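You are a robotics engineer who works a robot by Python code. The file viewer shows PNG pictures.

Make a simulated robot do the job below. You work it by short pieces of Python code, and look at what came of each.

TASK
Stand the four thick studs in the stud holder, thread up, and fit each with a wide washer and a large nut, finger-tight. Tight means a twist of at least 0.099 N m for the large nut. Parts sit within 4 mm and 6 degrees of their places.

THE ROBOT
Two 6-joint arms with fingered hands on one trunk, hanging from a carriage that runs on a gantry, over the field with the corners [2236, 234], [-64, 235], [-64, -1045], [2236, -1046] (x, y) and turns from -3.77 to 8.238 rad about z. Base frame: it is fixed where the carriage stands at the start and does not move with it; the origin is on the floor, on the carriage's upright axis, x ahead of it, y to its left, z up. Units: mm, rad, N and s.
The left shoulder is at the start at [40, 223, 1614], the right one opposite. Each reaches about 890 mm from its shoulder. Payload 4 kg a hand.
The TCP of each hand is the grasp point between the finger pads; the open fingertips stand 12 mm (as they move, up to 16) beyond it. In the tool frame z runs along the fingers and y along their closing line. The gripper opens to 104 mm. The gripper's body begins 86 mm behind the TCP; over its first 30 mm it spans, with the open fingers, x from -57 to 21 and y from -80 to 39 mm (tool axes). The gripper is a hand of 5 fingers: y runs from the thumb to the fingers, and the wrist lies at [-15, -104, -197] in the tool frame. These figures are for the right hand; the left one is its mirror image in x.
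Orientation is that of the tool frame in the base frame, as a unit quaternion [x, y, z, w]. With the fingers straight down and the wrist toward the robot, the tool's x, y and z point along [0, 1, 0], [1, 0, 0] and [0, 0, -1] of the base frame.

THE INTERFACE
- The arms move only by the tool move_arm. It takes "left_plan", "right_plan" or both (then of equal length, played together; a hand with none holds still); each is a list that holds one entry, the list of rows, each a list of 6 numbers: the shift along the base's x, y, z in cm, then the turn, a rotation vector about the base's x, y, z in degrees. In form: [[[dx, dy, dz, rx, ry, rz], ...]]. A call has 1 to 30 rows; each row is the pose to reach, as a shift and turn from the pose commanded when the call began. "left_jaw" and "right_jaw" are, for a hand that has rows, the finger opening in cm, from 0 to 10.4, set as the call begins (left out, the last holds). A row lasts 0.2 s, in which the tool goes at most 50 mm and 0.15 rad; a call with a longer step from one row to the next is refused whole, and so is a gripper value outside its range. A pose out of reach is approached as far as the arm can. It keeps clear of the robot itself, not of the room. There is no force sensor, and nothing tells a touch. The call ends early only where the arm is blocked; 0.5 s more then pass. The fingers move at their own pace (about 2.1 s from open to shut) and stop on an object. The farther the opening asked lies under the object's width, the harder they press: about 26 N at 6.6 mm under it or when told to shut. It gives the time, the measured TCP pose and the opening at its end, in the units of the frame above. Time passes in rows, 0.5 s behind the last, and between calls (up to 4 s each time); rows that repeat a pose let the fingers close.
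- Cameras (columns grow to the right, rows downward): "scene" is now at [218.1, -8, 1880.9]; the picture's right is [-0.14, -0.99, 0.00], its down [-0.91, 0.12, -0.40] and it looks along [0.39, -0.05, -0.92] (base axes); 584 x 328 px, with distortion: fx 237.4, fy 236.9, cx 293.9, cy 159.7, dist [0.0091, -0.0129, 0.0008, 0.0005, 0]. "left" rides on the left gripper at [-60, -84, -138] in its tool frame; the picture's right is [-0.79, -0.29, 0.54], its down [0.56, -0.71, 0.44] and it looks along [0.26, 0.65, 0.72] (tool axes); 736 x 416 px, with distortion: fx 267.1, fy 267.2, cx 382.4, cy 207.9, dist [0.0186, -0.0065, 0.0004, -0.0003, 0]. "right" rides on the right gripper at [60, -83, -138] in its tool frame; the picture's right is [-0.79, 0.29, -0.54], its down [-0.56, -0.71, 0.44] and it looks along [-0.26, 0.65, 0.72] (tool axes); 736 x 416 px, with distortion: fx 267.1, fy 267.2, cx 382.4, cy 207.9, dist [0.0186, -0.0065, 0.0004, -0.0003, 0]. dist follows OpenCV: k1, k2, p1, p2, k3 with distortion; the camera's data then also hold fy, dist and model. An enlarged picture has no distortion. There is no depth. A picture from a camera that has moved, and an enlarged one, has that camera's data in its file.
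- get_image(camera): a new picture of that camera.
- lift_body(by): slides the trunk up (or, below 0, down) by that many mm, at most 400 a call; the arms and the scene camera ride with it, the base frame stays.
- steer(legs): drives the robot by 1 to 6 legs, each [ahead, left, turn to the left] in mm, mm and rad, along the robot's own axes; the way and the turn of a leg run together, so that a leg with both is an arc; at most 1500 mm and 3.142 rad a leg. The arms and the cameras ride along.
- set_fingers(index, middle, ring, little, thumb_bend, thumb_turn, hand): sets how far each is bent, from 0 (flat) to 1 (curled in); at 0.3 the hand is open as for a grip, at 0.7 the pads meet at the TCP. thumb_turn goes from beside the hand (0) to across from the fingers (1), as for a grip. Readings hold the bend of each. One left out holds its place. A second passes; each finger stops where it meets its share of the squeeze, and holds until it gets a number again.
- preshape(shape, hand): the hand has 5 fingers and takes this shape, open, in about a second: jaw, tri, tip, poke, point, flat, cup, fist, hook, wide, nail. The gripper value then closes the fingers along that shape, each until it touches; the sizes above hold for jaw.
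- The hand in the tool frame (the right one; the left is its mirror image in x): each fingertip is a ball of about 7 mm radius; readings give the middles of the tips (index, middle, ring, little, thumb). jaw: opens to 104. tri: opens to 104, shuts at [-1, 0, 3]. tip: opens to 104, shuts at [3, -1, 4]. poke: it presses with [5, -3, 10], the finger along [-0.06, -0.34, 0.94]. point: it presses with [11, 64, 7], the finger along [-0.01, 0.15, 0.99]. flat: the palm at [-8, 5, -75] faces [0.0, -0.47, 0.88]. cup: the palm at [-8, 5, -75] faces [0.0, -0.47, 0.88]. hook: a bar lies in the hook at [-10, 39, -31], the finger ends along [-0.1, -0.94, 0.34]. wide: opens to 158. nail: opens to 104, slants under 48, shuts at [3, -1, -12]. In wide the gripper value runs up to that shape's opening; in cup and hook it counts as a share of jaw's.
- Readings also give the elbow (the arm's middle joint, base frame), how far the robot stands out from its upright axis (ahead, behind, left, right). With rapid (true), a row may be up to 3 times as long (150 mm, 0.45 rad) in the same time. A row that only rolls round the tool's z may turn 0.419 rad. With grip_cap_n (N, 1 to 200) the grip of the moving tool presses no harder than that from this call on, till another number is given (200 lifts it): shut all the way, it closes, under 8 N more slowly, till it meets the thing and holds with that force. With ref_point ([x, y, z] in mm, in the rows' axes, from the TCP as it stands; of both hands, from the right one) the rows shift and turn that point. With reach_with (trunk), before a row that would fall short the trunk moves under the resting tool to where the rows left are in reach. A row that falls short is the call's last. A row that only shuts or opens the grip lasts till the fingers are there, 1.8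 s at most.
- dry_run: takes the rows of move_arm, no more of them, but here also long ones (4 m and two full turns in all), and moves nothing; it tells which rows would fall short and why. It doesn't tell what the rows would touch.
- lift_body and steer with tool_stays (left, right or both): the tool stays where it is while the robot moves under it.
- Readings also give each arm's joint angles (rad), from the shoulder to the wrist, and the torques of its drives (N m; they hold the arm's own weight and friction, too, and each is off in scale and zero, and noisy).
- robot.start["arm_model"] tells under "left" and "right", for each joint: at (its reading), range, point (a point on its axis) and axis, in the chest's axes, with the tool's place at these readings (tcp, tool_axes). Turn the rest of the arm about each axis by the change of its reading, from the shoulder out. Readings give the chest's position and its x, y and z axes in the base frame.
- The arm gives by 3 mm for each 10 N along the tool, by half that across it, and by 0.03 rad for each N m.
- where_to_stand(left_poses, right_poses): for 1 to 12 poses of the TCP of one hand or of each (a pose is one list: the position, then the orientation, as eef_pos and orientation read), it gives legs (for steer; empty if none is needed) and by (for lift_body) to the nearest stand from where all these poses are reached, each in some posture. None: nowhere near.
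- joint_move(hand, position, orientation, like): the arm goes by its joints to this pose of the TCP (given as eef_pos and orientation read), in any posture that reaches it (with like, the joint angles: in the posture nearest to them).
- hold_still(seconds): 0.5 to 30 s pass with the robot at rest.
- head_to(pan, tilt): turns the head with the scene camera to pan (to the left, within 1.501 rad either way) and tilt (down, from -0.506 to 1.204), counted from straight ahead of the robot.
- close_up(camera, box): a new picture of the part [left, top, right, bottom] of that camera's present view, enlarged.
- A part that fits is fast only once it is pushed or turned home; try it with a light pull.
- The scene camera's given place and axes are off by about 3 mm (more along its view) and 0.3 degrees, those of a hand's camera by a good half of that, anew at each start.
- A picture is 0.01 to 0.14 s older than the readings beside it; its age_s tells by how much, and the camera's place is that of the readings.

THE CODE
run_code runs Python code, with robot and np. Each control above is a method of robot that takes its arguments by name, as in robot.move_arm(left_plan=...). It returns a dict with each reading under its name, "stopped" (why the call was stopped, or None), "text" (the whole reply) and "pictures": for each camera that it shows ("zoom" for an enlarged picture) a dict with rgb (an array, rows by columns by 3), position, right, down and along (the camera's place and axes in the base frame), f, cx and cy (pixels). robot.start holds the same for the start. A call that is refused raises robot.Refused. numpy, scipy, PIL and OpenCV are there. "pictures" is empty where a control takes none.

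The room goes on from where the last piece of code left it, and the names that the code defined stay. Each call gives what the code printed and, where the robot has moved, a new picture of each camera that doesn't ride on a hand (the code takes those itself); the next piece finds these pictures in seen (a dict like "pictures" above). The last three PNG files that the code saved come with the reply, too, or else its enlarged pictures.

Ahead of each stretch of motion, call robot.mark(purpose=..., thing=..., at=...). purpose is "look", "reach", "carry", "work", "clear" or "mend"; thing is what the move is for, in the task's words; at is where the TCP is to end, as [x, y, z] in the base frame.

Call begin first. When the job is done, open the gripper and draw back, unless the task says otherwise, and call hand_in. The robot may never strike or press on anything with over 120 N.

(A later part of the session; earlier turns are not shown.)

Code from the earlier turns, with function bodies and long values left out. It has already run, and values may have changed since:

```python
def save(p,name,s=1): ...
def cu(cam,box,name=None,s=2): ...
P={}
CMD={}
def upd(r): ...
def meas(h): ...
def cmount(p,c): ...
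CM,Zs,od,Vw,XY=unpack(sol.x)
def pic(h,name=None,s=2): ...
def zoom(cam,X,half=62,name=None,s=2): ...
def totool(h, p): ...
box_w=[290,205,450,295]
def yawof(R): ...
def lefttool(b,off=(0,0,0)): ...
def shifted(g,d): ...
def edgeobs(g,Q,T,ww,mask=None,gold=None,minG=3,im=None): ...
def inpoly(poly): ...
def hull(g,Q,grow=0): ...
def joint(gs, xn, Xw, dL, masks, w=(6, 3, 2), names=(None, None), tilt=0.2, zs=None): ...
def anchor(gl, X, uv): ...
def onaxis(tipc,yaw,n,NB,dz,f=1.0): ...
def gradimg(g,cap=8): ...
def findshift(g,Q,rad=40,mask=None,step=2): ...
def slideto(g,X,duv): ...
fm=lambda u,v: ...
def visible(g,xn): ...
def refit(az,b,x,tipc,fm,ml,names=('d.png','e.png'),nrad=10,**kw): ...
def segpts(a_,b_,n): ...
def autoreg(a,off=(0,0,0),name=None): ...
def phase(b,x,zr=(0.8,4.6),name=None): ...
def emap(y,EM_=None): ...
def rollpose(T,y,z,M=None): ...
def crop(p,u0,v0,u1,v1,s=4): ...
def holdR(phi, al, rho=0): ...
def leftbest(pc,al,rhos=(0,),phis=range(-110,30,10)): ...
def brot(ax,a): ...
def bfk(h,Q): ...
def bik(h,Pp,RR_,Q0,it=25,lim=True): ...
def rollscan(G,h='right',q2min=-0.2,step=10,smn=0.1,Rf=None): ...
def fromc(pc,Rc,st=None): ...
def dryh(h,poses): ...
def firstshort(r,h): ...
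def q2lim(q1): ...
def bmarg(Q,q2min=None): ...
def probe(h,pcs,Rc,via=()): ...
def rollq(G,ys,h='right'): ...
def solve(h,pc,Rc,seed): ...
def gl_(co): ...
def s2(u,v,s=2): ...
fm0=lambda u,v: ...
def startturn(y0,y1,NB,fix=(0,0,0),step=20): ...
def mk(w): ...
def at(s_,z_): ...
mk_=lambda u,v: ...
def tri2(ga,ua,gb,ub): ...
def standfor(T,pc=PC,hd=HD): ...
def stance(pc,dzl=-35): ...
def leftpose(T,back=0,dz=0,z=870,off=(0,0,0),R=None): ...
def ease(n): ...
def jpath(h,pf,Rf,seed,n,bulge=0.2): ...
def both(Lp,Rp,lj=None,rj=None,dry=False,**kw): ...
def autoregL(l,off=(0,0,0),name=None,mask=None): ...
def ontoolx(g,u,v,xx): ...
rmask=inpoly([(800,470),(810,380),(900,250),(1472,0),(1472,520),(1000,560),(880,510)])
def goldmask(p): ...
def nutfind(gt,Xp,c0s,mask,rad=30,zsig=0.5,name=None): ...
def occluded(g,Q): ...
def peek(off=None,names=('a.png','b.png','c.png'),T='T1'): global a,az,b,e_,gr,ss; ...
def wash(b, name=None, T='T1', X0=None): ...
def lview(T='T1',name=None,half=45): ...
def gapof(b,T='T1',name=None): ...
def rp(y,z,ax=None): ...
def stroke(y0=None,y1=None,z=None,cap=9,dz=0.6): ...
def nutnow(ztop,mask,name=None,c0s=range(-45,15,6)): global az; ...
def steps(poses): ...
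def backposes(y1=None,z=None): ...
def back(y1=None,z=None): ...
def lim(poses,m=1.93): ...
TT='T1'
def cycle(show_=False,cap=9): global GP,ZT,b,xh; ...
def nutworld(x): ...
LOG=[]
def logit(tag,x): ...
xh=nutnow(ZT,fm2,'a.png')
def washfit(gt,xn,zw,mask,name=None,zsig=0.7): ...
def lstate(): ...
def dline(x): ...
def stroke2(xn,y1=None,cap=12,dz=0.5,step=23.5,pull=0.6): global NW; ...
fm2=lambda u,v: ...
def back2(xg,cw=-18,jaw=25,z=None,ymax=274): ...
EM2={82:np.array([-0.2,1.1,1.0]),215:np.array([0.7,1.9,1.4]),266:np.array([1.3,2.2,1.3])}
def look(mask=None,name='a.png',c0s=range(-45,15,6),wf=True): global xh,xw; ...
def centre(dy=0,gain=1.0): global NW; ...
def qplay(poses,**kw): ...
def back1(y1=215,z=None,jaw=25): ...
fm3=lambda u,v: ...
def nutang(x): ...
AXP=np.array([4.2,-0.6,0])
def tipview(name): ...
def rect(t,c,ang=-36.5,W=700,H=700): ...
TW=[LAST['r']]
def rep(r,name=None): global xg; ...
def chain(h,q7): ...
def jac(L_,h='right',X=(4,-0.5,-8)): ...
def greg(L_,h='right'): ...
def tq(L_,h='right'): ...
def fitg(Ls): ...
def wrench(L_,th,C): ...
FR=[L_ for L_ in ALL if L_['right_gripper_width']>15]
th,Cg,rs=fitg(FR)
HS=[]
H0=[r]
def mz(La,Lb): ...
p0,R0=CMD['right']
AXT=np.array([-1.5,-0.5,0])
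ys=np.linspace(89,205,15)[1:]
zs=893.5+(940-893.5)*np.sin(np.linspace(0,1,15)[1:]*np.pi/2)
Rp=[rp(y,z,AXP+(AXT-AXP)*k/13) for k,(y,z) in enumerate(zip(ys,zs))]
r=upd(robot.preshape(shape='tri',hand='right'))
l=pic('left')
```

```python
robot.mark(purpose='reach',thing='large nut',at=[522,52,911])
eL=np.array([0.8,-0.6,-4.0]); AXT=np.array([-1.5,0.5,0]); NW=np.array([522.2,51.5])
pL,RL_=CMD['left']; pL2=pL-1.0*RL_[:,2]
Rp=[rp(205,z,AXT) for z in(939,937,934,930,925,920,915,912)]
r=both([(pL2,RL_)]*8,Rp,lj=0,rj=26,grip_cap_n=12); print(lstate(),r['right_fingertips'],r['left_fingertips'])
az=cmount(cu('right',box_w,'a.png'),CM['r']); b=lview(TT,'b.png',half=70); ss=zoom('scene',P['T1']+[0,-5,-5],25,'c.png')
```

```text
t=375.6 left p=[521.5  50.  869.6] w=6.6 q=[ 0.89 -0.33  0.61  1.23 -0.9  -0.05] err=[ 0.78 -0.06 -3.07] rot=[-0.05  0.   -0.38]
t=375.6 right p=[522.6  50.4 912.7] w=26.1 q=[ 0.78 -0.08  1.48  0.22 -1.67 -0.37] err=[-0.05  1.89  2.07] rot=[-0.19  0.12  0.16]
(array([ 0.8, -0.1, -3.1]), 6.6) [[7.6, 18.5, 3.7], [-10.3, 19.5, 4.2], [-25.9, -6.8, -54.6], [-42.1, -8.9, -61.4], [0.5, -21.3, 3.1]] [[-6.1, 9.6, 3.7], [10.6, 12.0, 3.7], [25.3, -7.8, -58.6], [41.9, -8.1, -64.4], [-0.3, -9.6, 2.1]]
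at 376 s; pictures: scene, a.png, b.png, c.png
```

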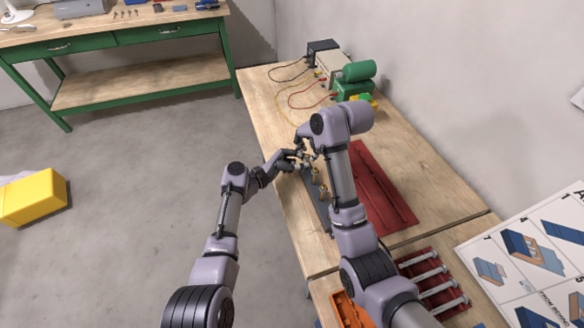

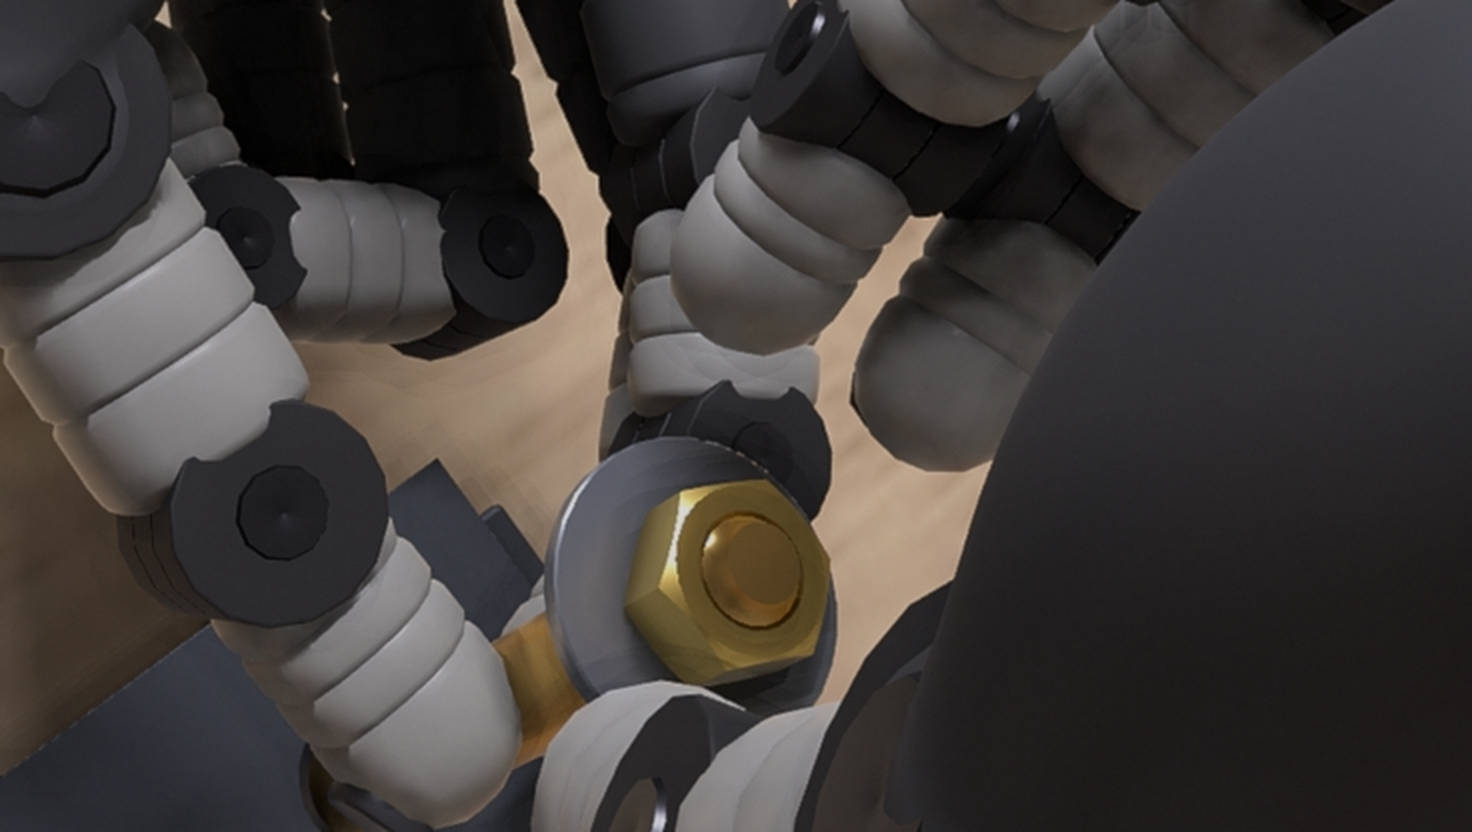

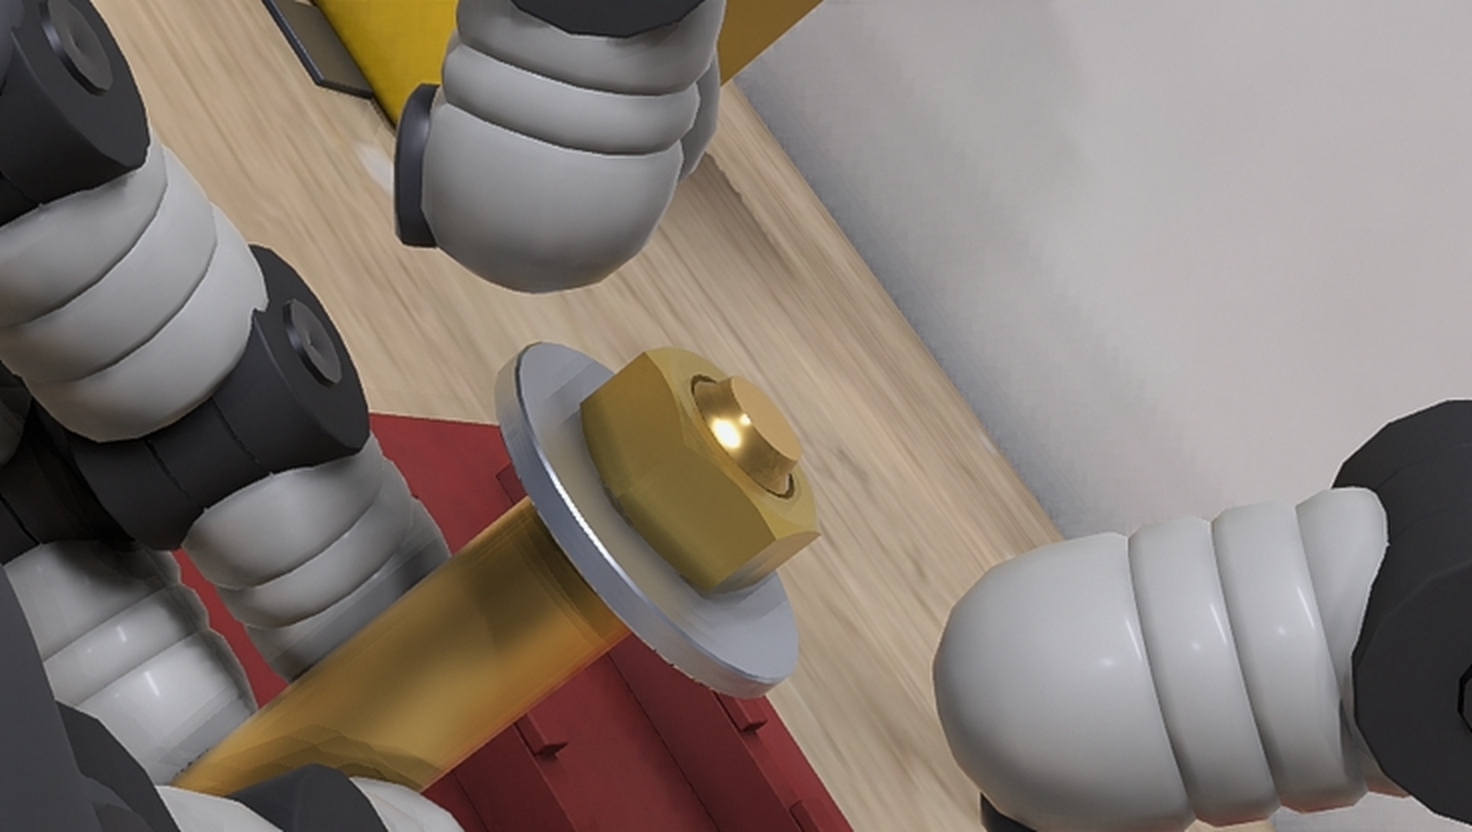

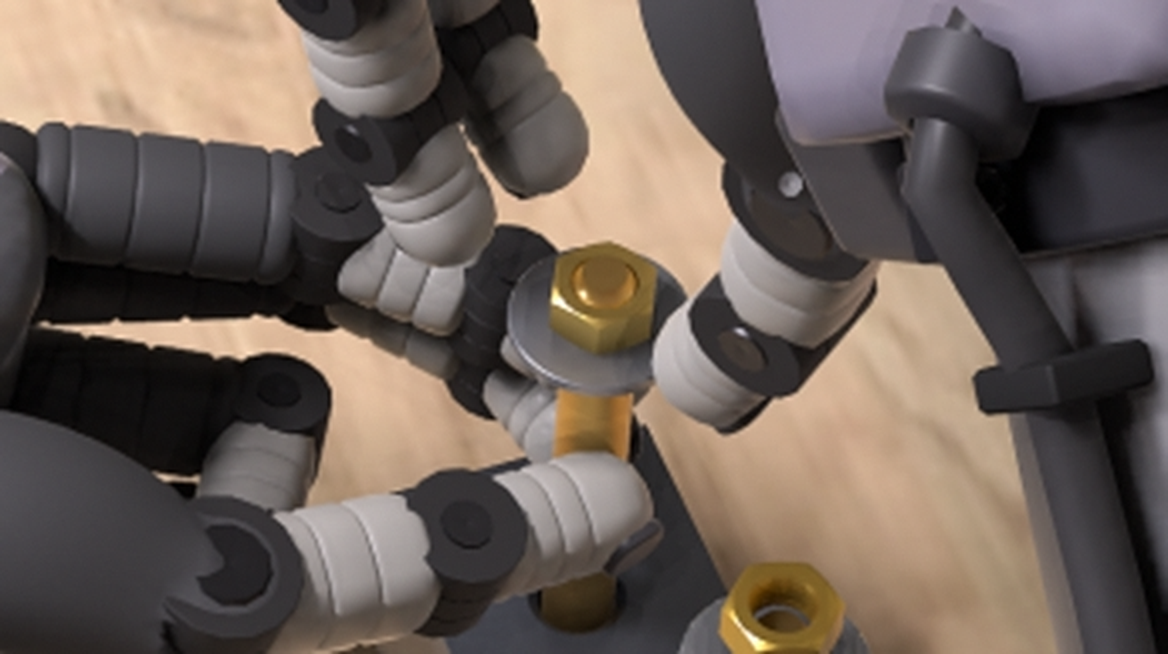

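```python
ZT=902.7
tm2=lambda u,v:(v>680 and u>530) or np.hypot((u-765)/95,(v-262)/95)<1.03 or np.hypot((u-950)/95,(v-380)/95)<1.03
def nutnow(ztop,mask,name=None,c0s=range(-45,15,6),ax=None):
    global az
    ax=AXP if ax is None else ax
    az=cmount(cu('right',box_w),CM['r']); p,R=CMD['right']; y=yawof(R)%360
    return nutfind(totool('right',az),np.array([ax[0],ax[1],p[2]+emap(y,EM2)[2]-ztop]),c0s,mask,rad=50,name=name)
AXP=AXT.copy(); look(tm2); print(nutang(xh)); logit('open',xh)
```

```text
nut [-2.25  2.17  9.4 ] tilt deg [ 0.32 -0.14] corner -38.6 n 189 res 0.18
   washer [-2.41  2.98 17.4 ] prior z 15.8 nut top above washer 7.0 n 77 res 0.26
   d -6.1 NW by nut [520.4  51.5]
3.620284397157306
   open y 205 rd-cmd [-0.1  1.9  2.1] dyaw 0.2 raw [519.7  49.6 901.2] rawr [519.7  51.5 903.3] q [ 0.78 -0.08  1.48  0.22 -1.67 -0.37]
at 376 s; pictures: a.png
```

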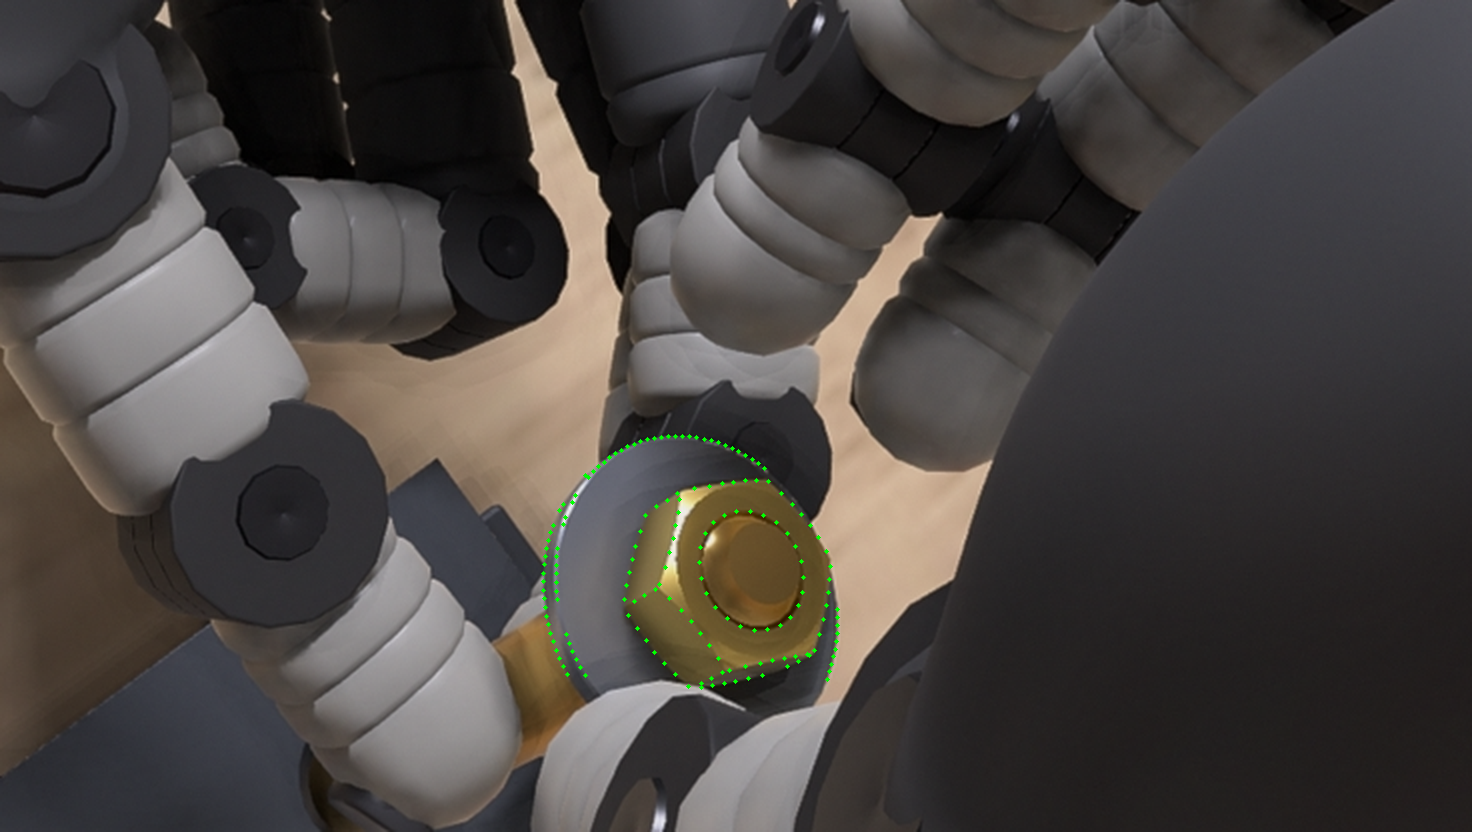

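```python
NW=nutworld(np.array([-2.3,2.4,0])); AXT=np.array([-1.6,1.2,0]); AXP=AXT.copy()
r=qplay([rp(199,910),rp(192,907.6),rp(186,906.4)]); print(r['t'],r['right_joint torques'],lstate()); B0=[r]
look(tm2); print(nutang(xh)); logit('open',xh); b=lview(TT,'b.png',half=55)
```

```text
376.7 [14.47, -2.04, 0.11, 6.41, -0.74, 0.56, 0.0] (array([ 0.8, -0.1, -3.1]), 7.2)
nut [-0.8  1.4  3.3] tilt deg [ 1.03 -0.33] corner 1.5 n 208 res 0.2
   washer [-0.84  1.53 10.38] prior z 10.2 nut top above washer 6.91 n 82 res 0.23
   d -4.51 NW by nut [520.   50.6]
4.483010920208102
   open y 186 rd-cmd [0.7 2.5 1.1] dyaw -0.0 raw [519.5  48.9 901.8] rawr [520.2  51.3 902.9] q [ 0.74 -0.16  1.49 -0.07 -1.59 -0.11]
at 377 s; pictures: scene, a.png, b.png
```

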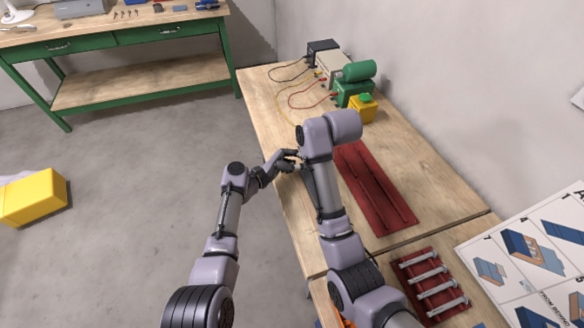

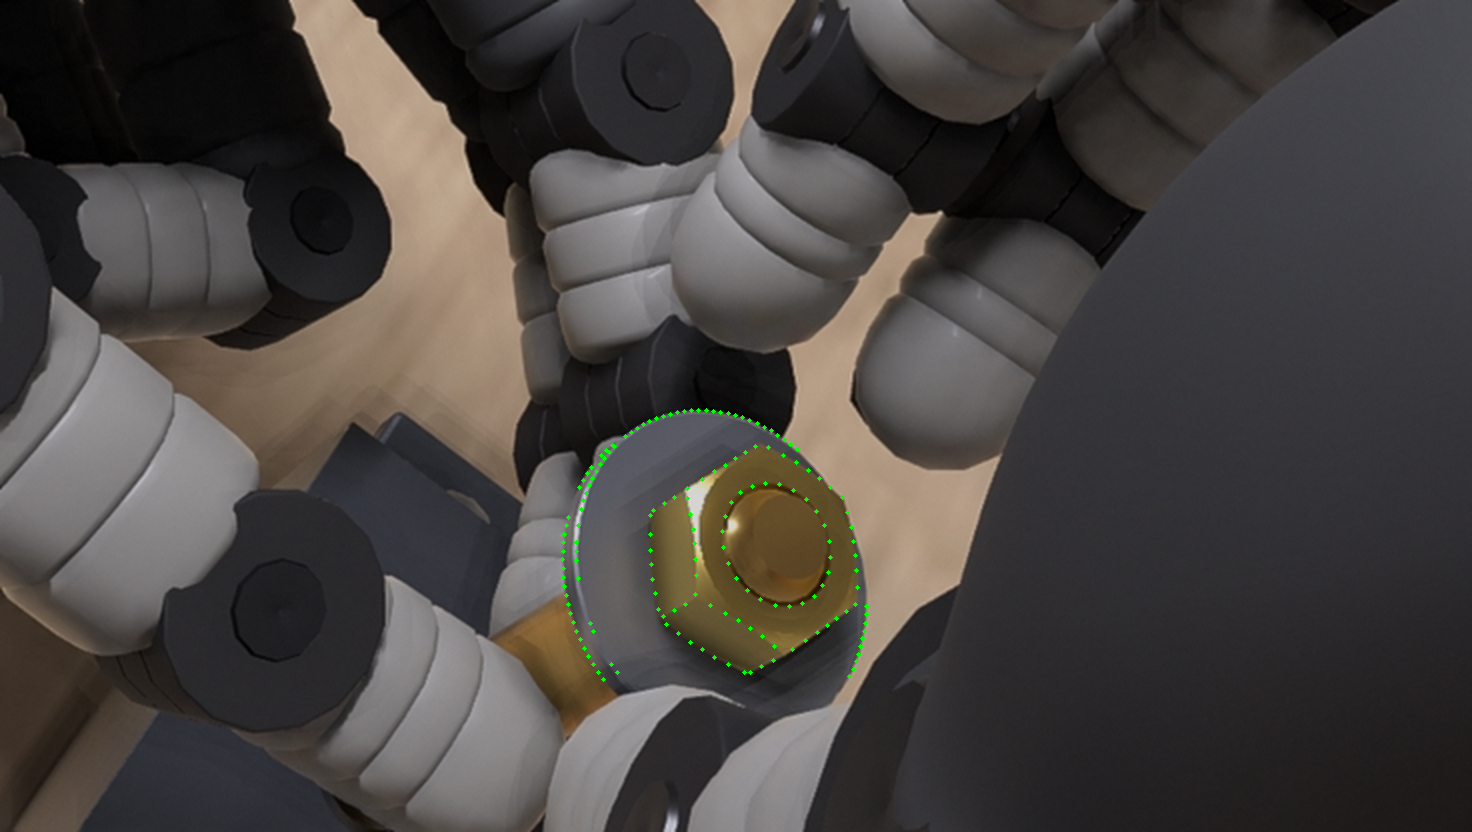

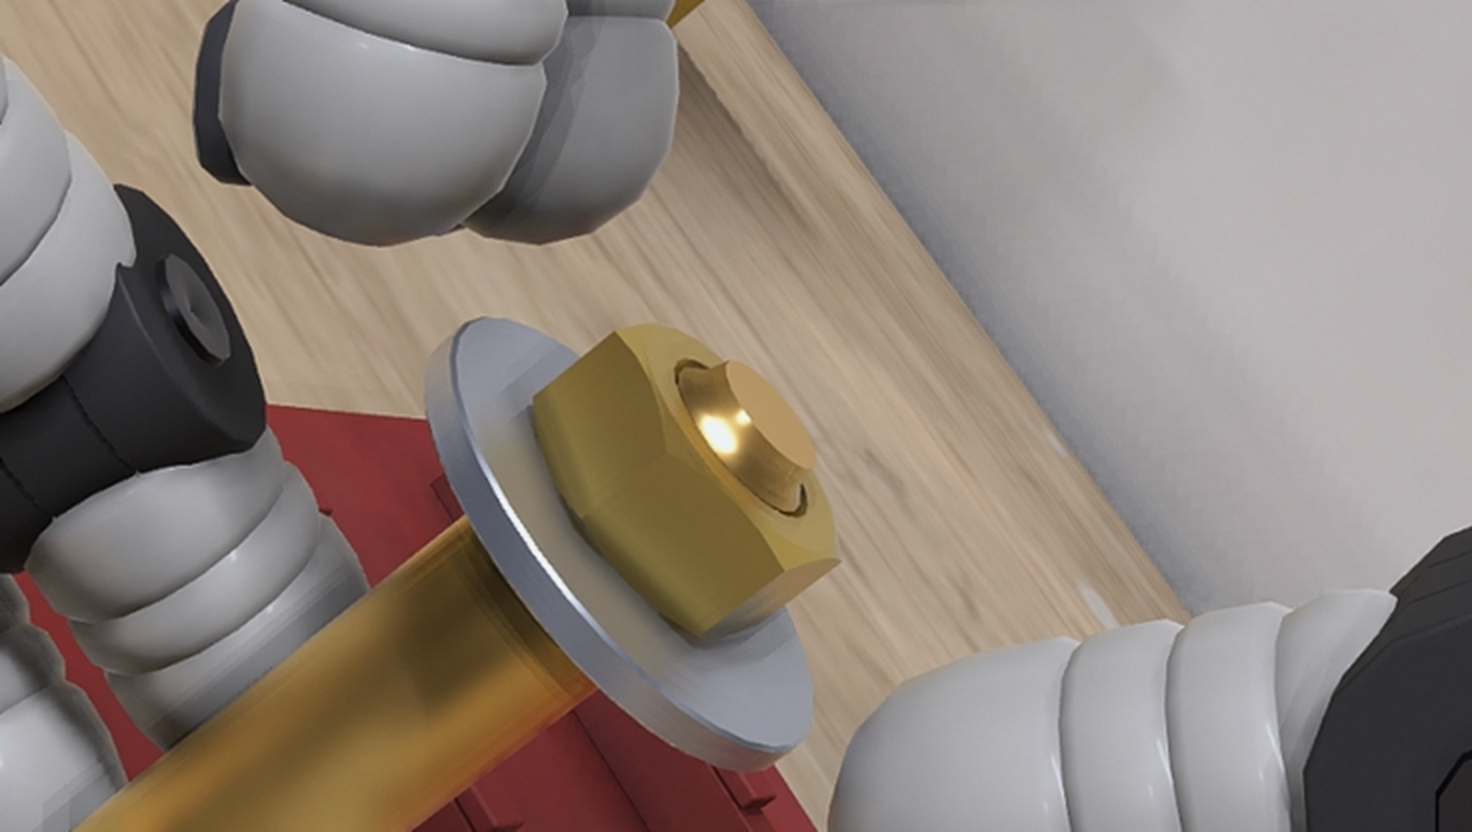

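```python
robot.mark(purpose='work',thing='large nut, finger-tight',at=[521,51,907])
p0,R0=CMD['right']; r=both([CMD['left']]*2,[(p0+[0,0,0.3],R0)]*2,lj=0,rj=0,grip_cap_n=26); print(r['right_fingertips'],r['right_joint torques'],lstate(),mz([r],B0))
tm=lambda u,v:(v>575 and u>560 and v>575+max(0,(690-u))*0.9) or np.hypot((u-735)/95,(v-350)/95)<1.03 or np.hypot((u-915)/95,(v-465)/95)<1.03
xg=nutnow(ZT,tm,'a.png',c0s=range(-20,20,6)); print(nutang(xg)); b=lview(TT,'b.png',half=45); ss=zoom('scene',P['T1']+[0,-5,-5],25,'c.png')
```

```text
t=378.2 left p=[521.3  49.9 869.7] w=4.6 q=[ 0.89 -0.33  0.61  1.23 -0.9  -0.05] err=[ 0.58 -0.16 -2.97] rot=[-0.05  0.   -0.38]
t=378.2 right p=[521.2  50.3 908.1] w=8.6 q=[ 0.74 -0.16  1.49 -0.06 -1.59 -0.12] err=[0.2  2.07 2.71] rot=[-0.25  0.07  0.16]
[[5.8, 9.3, 4.3], [-10.0, 11.4, 4.1], [-26.0, -5.9, -60.3], [-42.6, -8.1, -64.6], [-0.7, -12.8, 2.1]] [13.05, -1.46, 0.15, 5.81, -0.7, 0.15, -0.02] (array([ 0.6, -0.2, -3. ]), 4.6) [ 0.13 -1.14  1.85 -0.    0.01  0.01]
nut [-1.68  0.37  3.94] tilt deg [-2.07 -2.49] corner 7.6 n 78 res 0.34
58.410763602037946
at 378 s; pictures: scene, a.png, b.png, c.png
```

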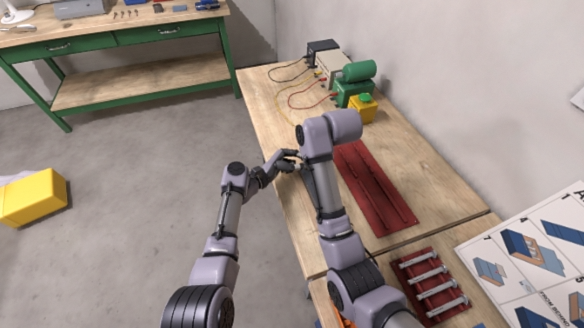

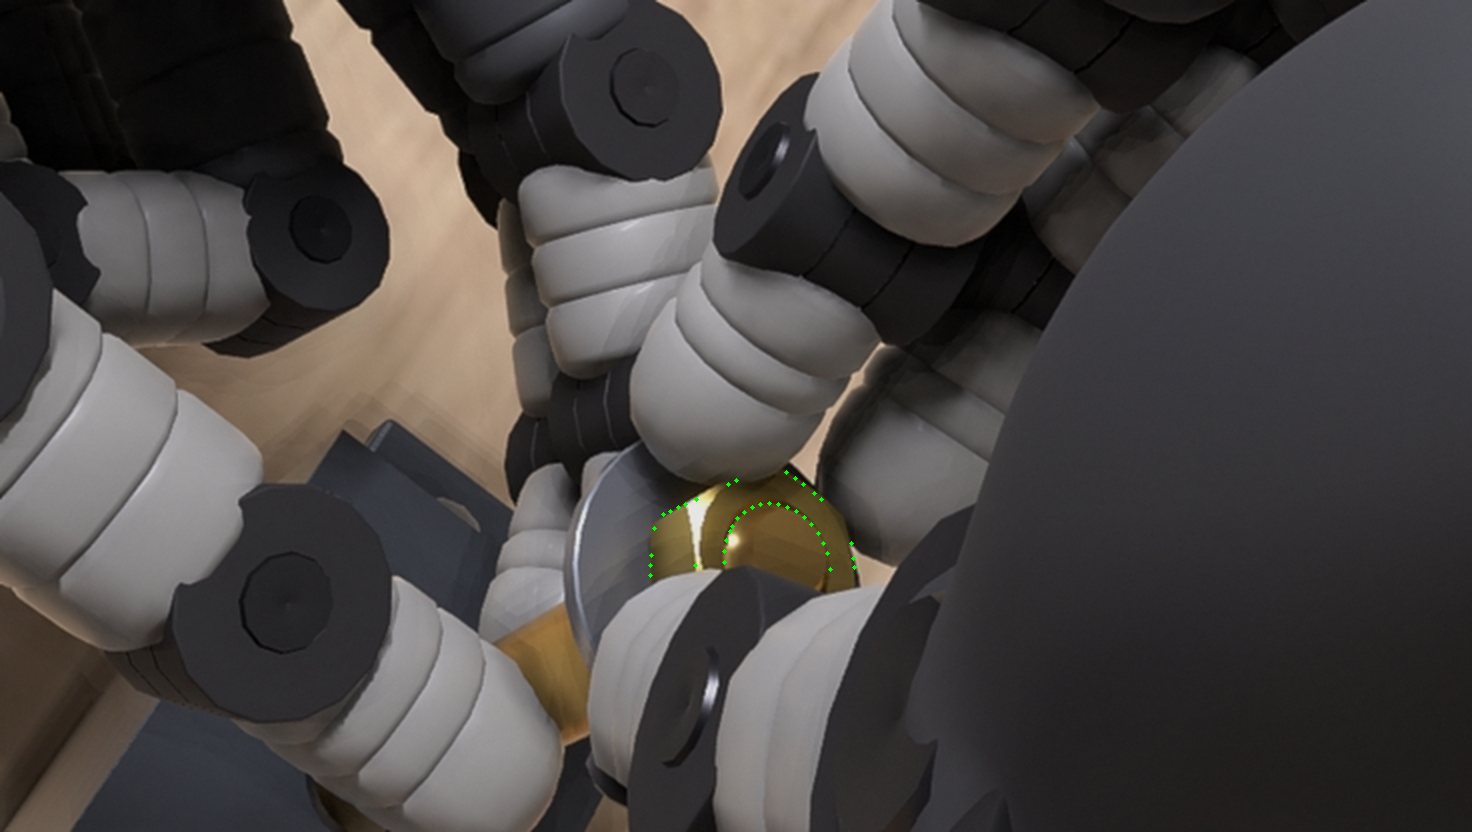

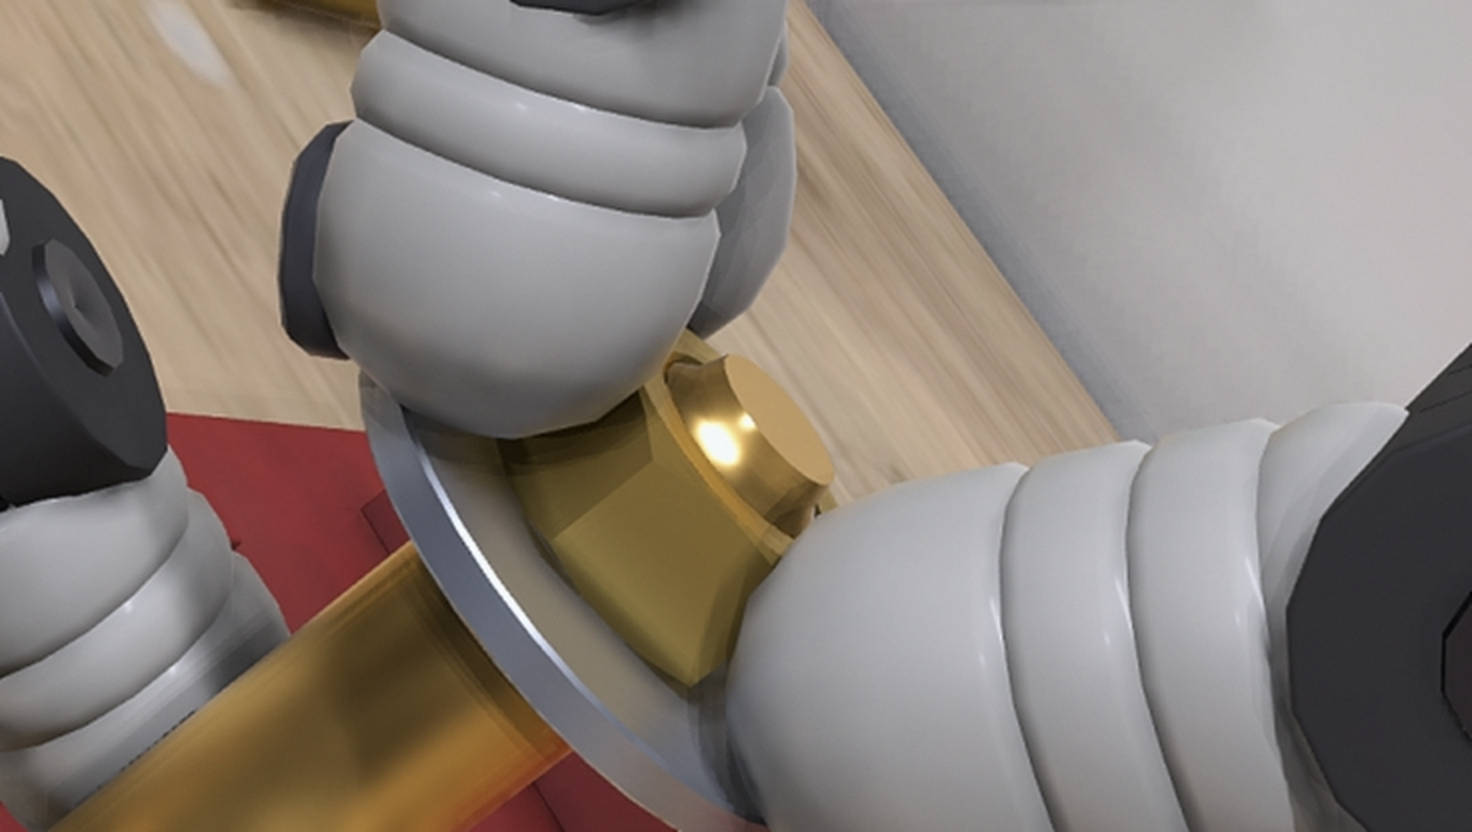

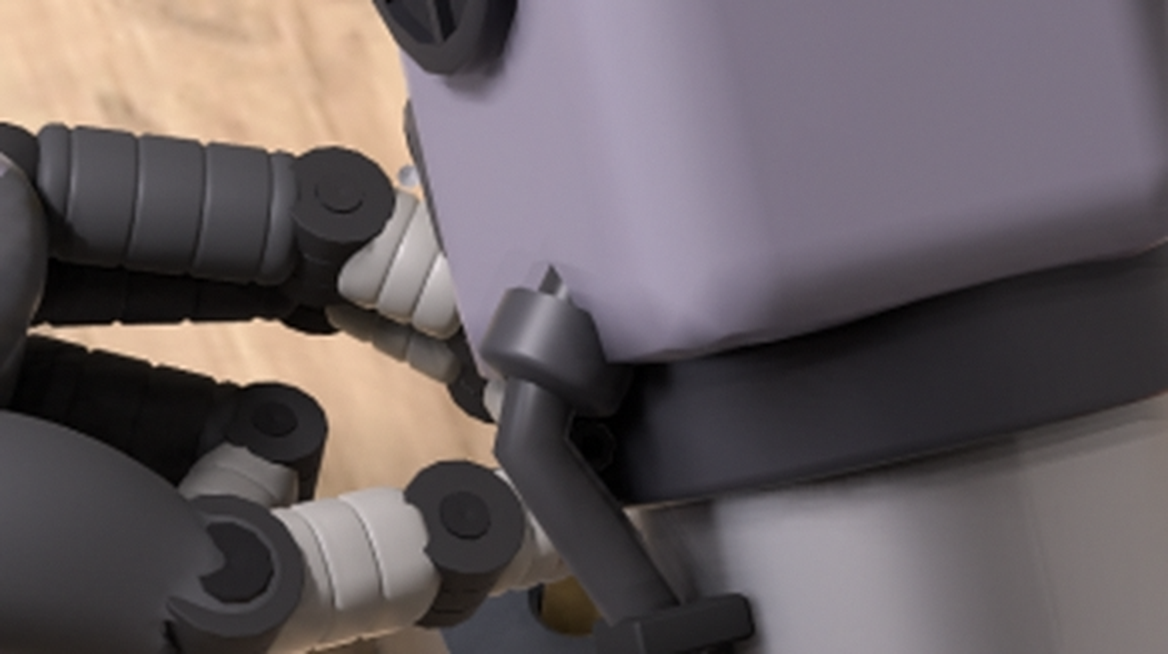

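```python
ax=np.array([-1.3,0.8,0]); NW=nutworld(ax); tb=tipview(None)
r=qplay([rp(171,906.4,ax),rp(156,906.2,ax)]); print(r['t'],r['right_gripper_width'],r['right_fingertips'],r['right_joint torques'],lstate(),r['left_fingertips'])
def refit():
    global th,Cg
    seen_=set(); Ls=[]
    for L_ in FR+LOG:
        if L_['right_gripper_width']>15 and L_['t'] not in seen_ and L_['t']>1: seen_.add(L_['t']); Ls.append(L_)
    th,Cg,rs=fitg(Ls)
refit(); w,sd,res=wrench(r,th,Cg); print(w.round(3),sd[5].round(3))
xg=nutnow(ZT,tm,'a.png',c0s=range(-36,24,6)); print(nutang(xg)); t4=tipview('b.png'); save(tb,'c.png',2)
```

```text
379.1 8.2 [[5.9, 6.3, 3.1], [-9.4, 13.2, 5.0], [-27.3, -5.7, -62.0], [-41.8, -7.7, -66.9], [1.0, -8.6, 1.7]] [11.39, -1.63, 0.15, 4.83, -1.38, -0.59, -0.11] (array([ 1.3,  0.6, -3.6]), 4.6) [[-6.1, 10.1, 4.3], [10.1, 10.6, 4.9], [27.0, -4.8, -66.0], [42.3, -6.7, -70.4], [1.2, -7.6, 1.7]]
[-3.19 -3.44  3.53 -0.   -0.01  0.04] 0.048
nut [-3.7   0.21  3.48] tilt deg [1.48 1.8 ] corner -6.6 n 64 res 0.3
42.56099873076397
at 379 s; pictures: scene, a.png, b.png, c.png
```

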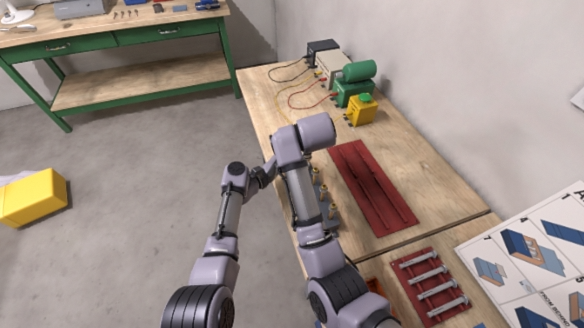

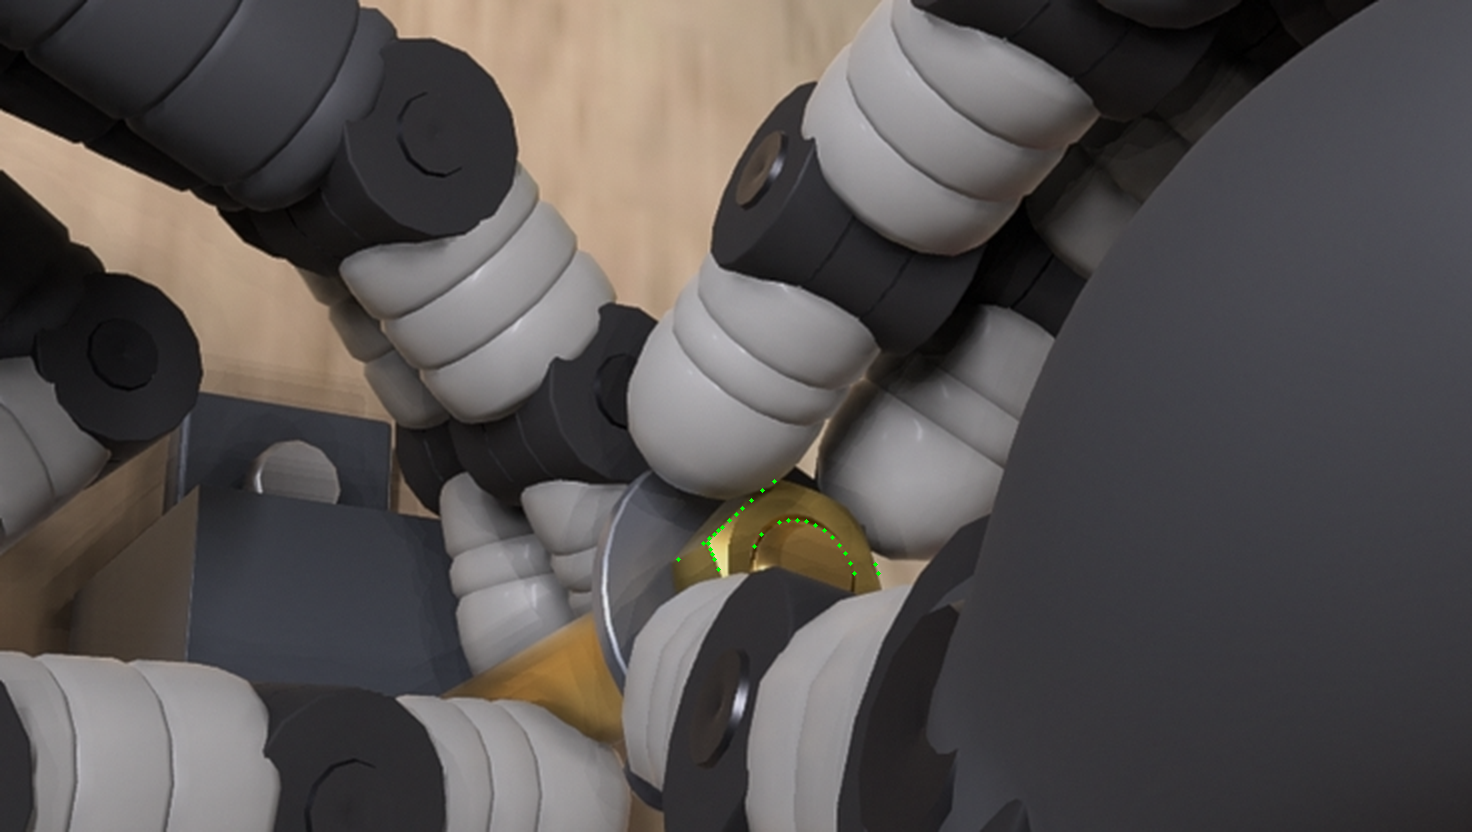

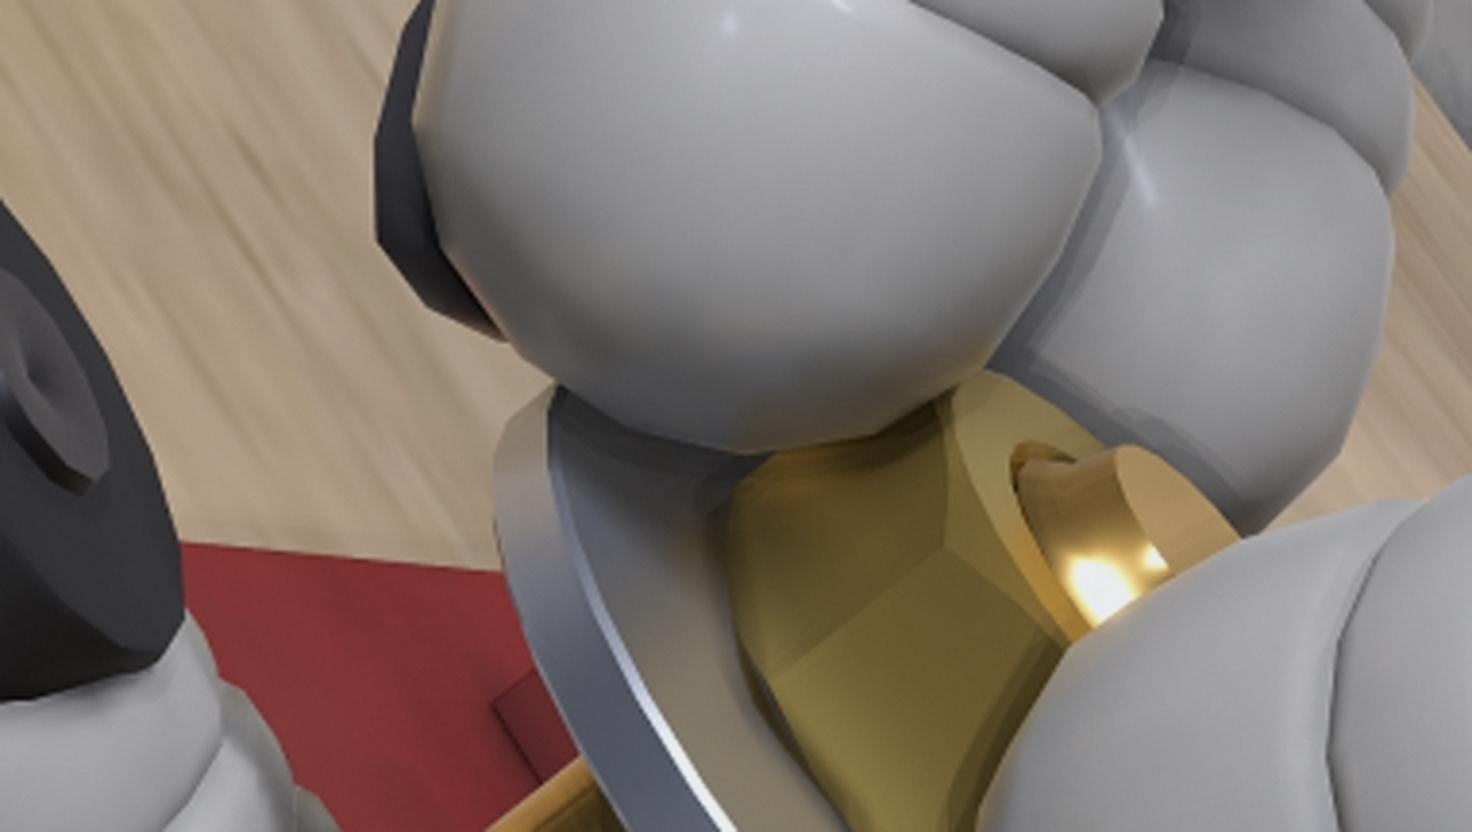

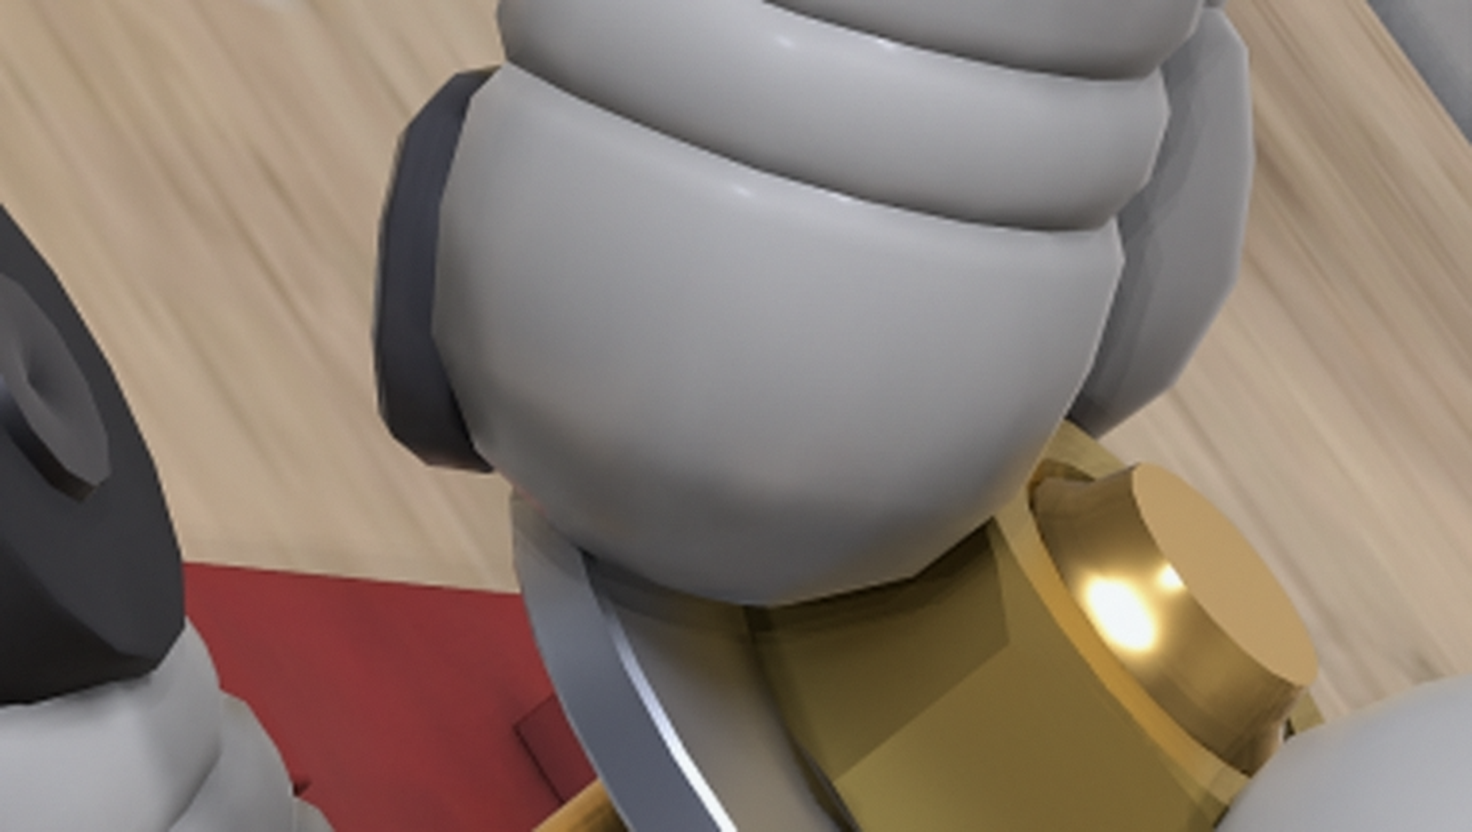

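```python
NW=NW+np.array([0.3,0.6])
r=qplay([rp(138,906.2,ax),rp(120,906.2,ax)]); print(r['t'],r['right_gripper_width'],r['right_fingertips'],r['right_joint torques'],lstate(),r['left_fingertips'])
w,sd,res=wrench(r,th,Cg); print(w.round(3),sd[5].round(3))
xg=nutnow(ZT,tm,'a.png',c0s=range(-60,0,6)); print(nutang(xg)); t5=tipview('b.png')
```

```text
380.0 5.4 [[6.2, -0.1, 1.2], [-9.7, 13.1, 6.0], [-26.9, -4.8, -63.2], [-43.6, -7.6, -69.3], [-0.7, -5.1, -0.2]] [12.07, -2.35, 0.15, 4.71, -1.1, -0.95, -0.12] (array([ 1.7,  0.7, -3.7]), 4.6) [[-6.1, 10.1, 4.3], [10.1, 10.6, 4.9], [27.0, -4.8, -66.0], [42.3, -6.7, -70.4], [1.2, -7.6, 1.7]]
[-4.45 -2.34  3.85  0.   -0.    0.05] 0.048
Traceback (most recent call last):
  File "code255", line 9, in nutfind
    return nutfit(gt,best[1],name,zs=Xp[2],zsig=zsig,tilt=0.02,w=(3,2,2),mask=mask)
  File "code162", line 38, in nutfit
    s=least_squares(f,x,loss='cauchy',f_scale=0.5); x=s.x
  File "code162", line 37, in <lambda>
    f=lambda x:np.r_[np.sum((proj(gt,W(x,Q))-O)*NN,1),x[3:5]/tilt*0.3,[] if zs is None else [(x[2]-zs)/zsig*0.3]*12]
                                     ~^^^^^
  File "code162", line 24, in W
    def W(x,Q): X,u,v,n=nutframe(x); return X+Q@np.array([u,v,n])
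                                              ~^~~~~~~~~~~~~~~~~~
ValueError: matmul: Input operand 1 has a mismatch in its core dimension 0, with gufunc signature (n?,k),(k,m?)->(n?,m?) (size 3 is different from 0)
at 380 s; pictures: scene, 1092_zoom.png
```

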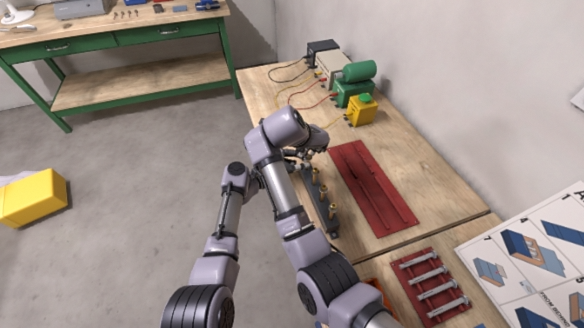

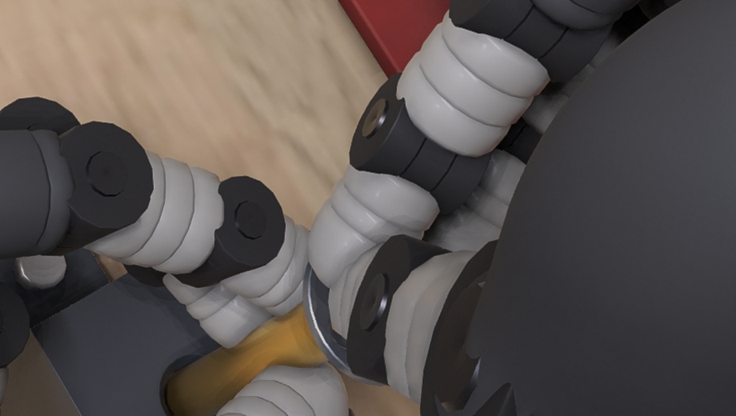

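```python
save(az,'a.png',2); b=lview(TT,'b.png',half=60); ss=zoom('scene',P['T1']+[0,-5,-5],20,'c.png'); print(meas('right')[0]-CMD['right'][0])
```

```text
[-1.59  1.41  6.61]
at 380 s; pictures: a.png, b.png, c.png
```

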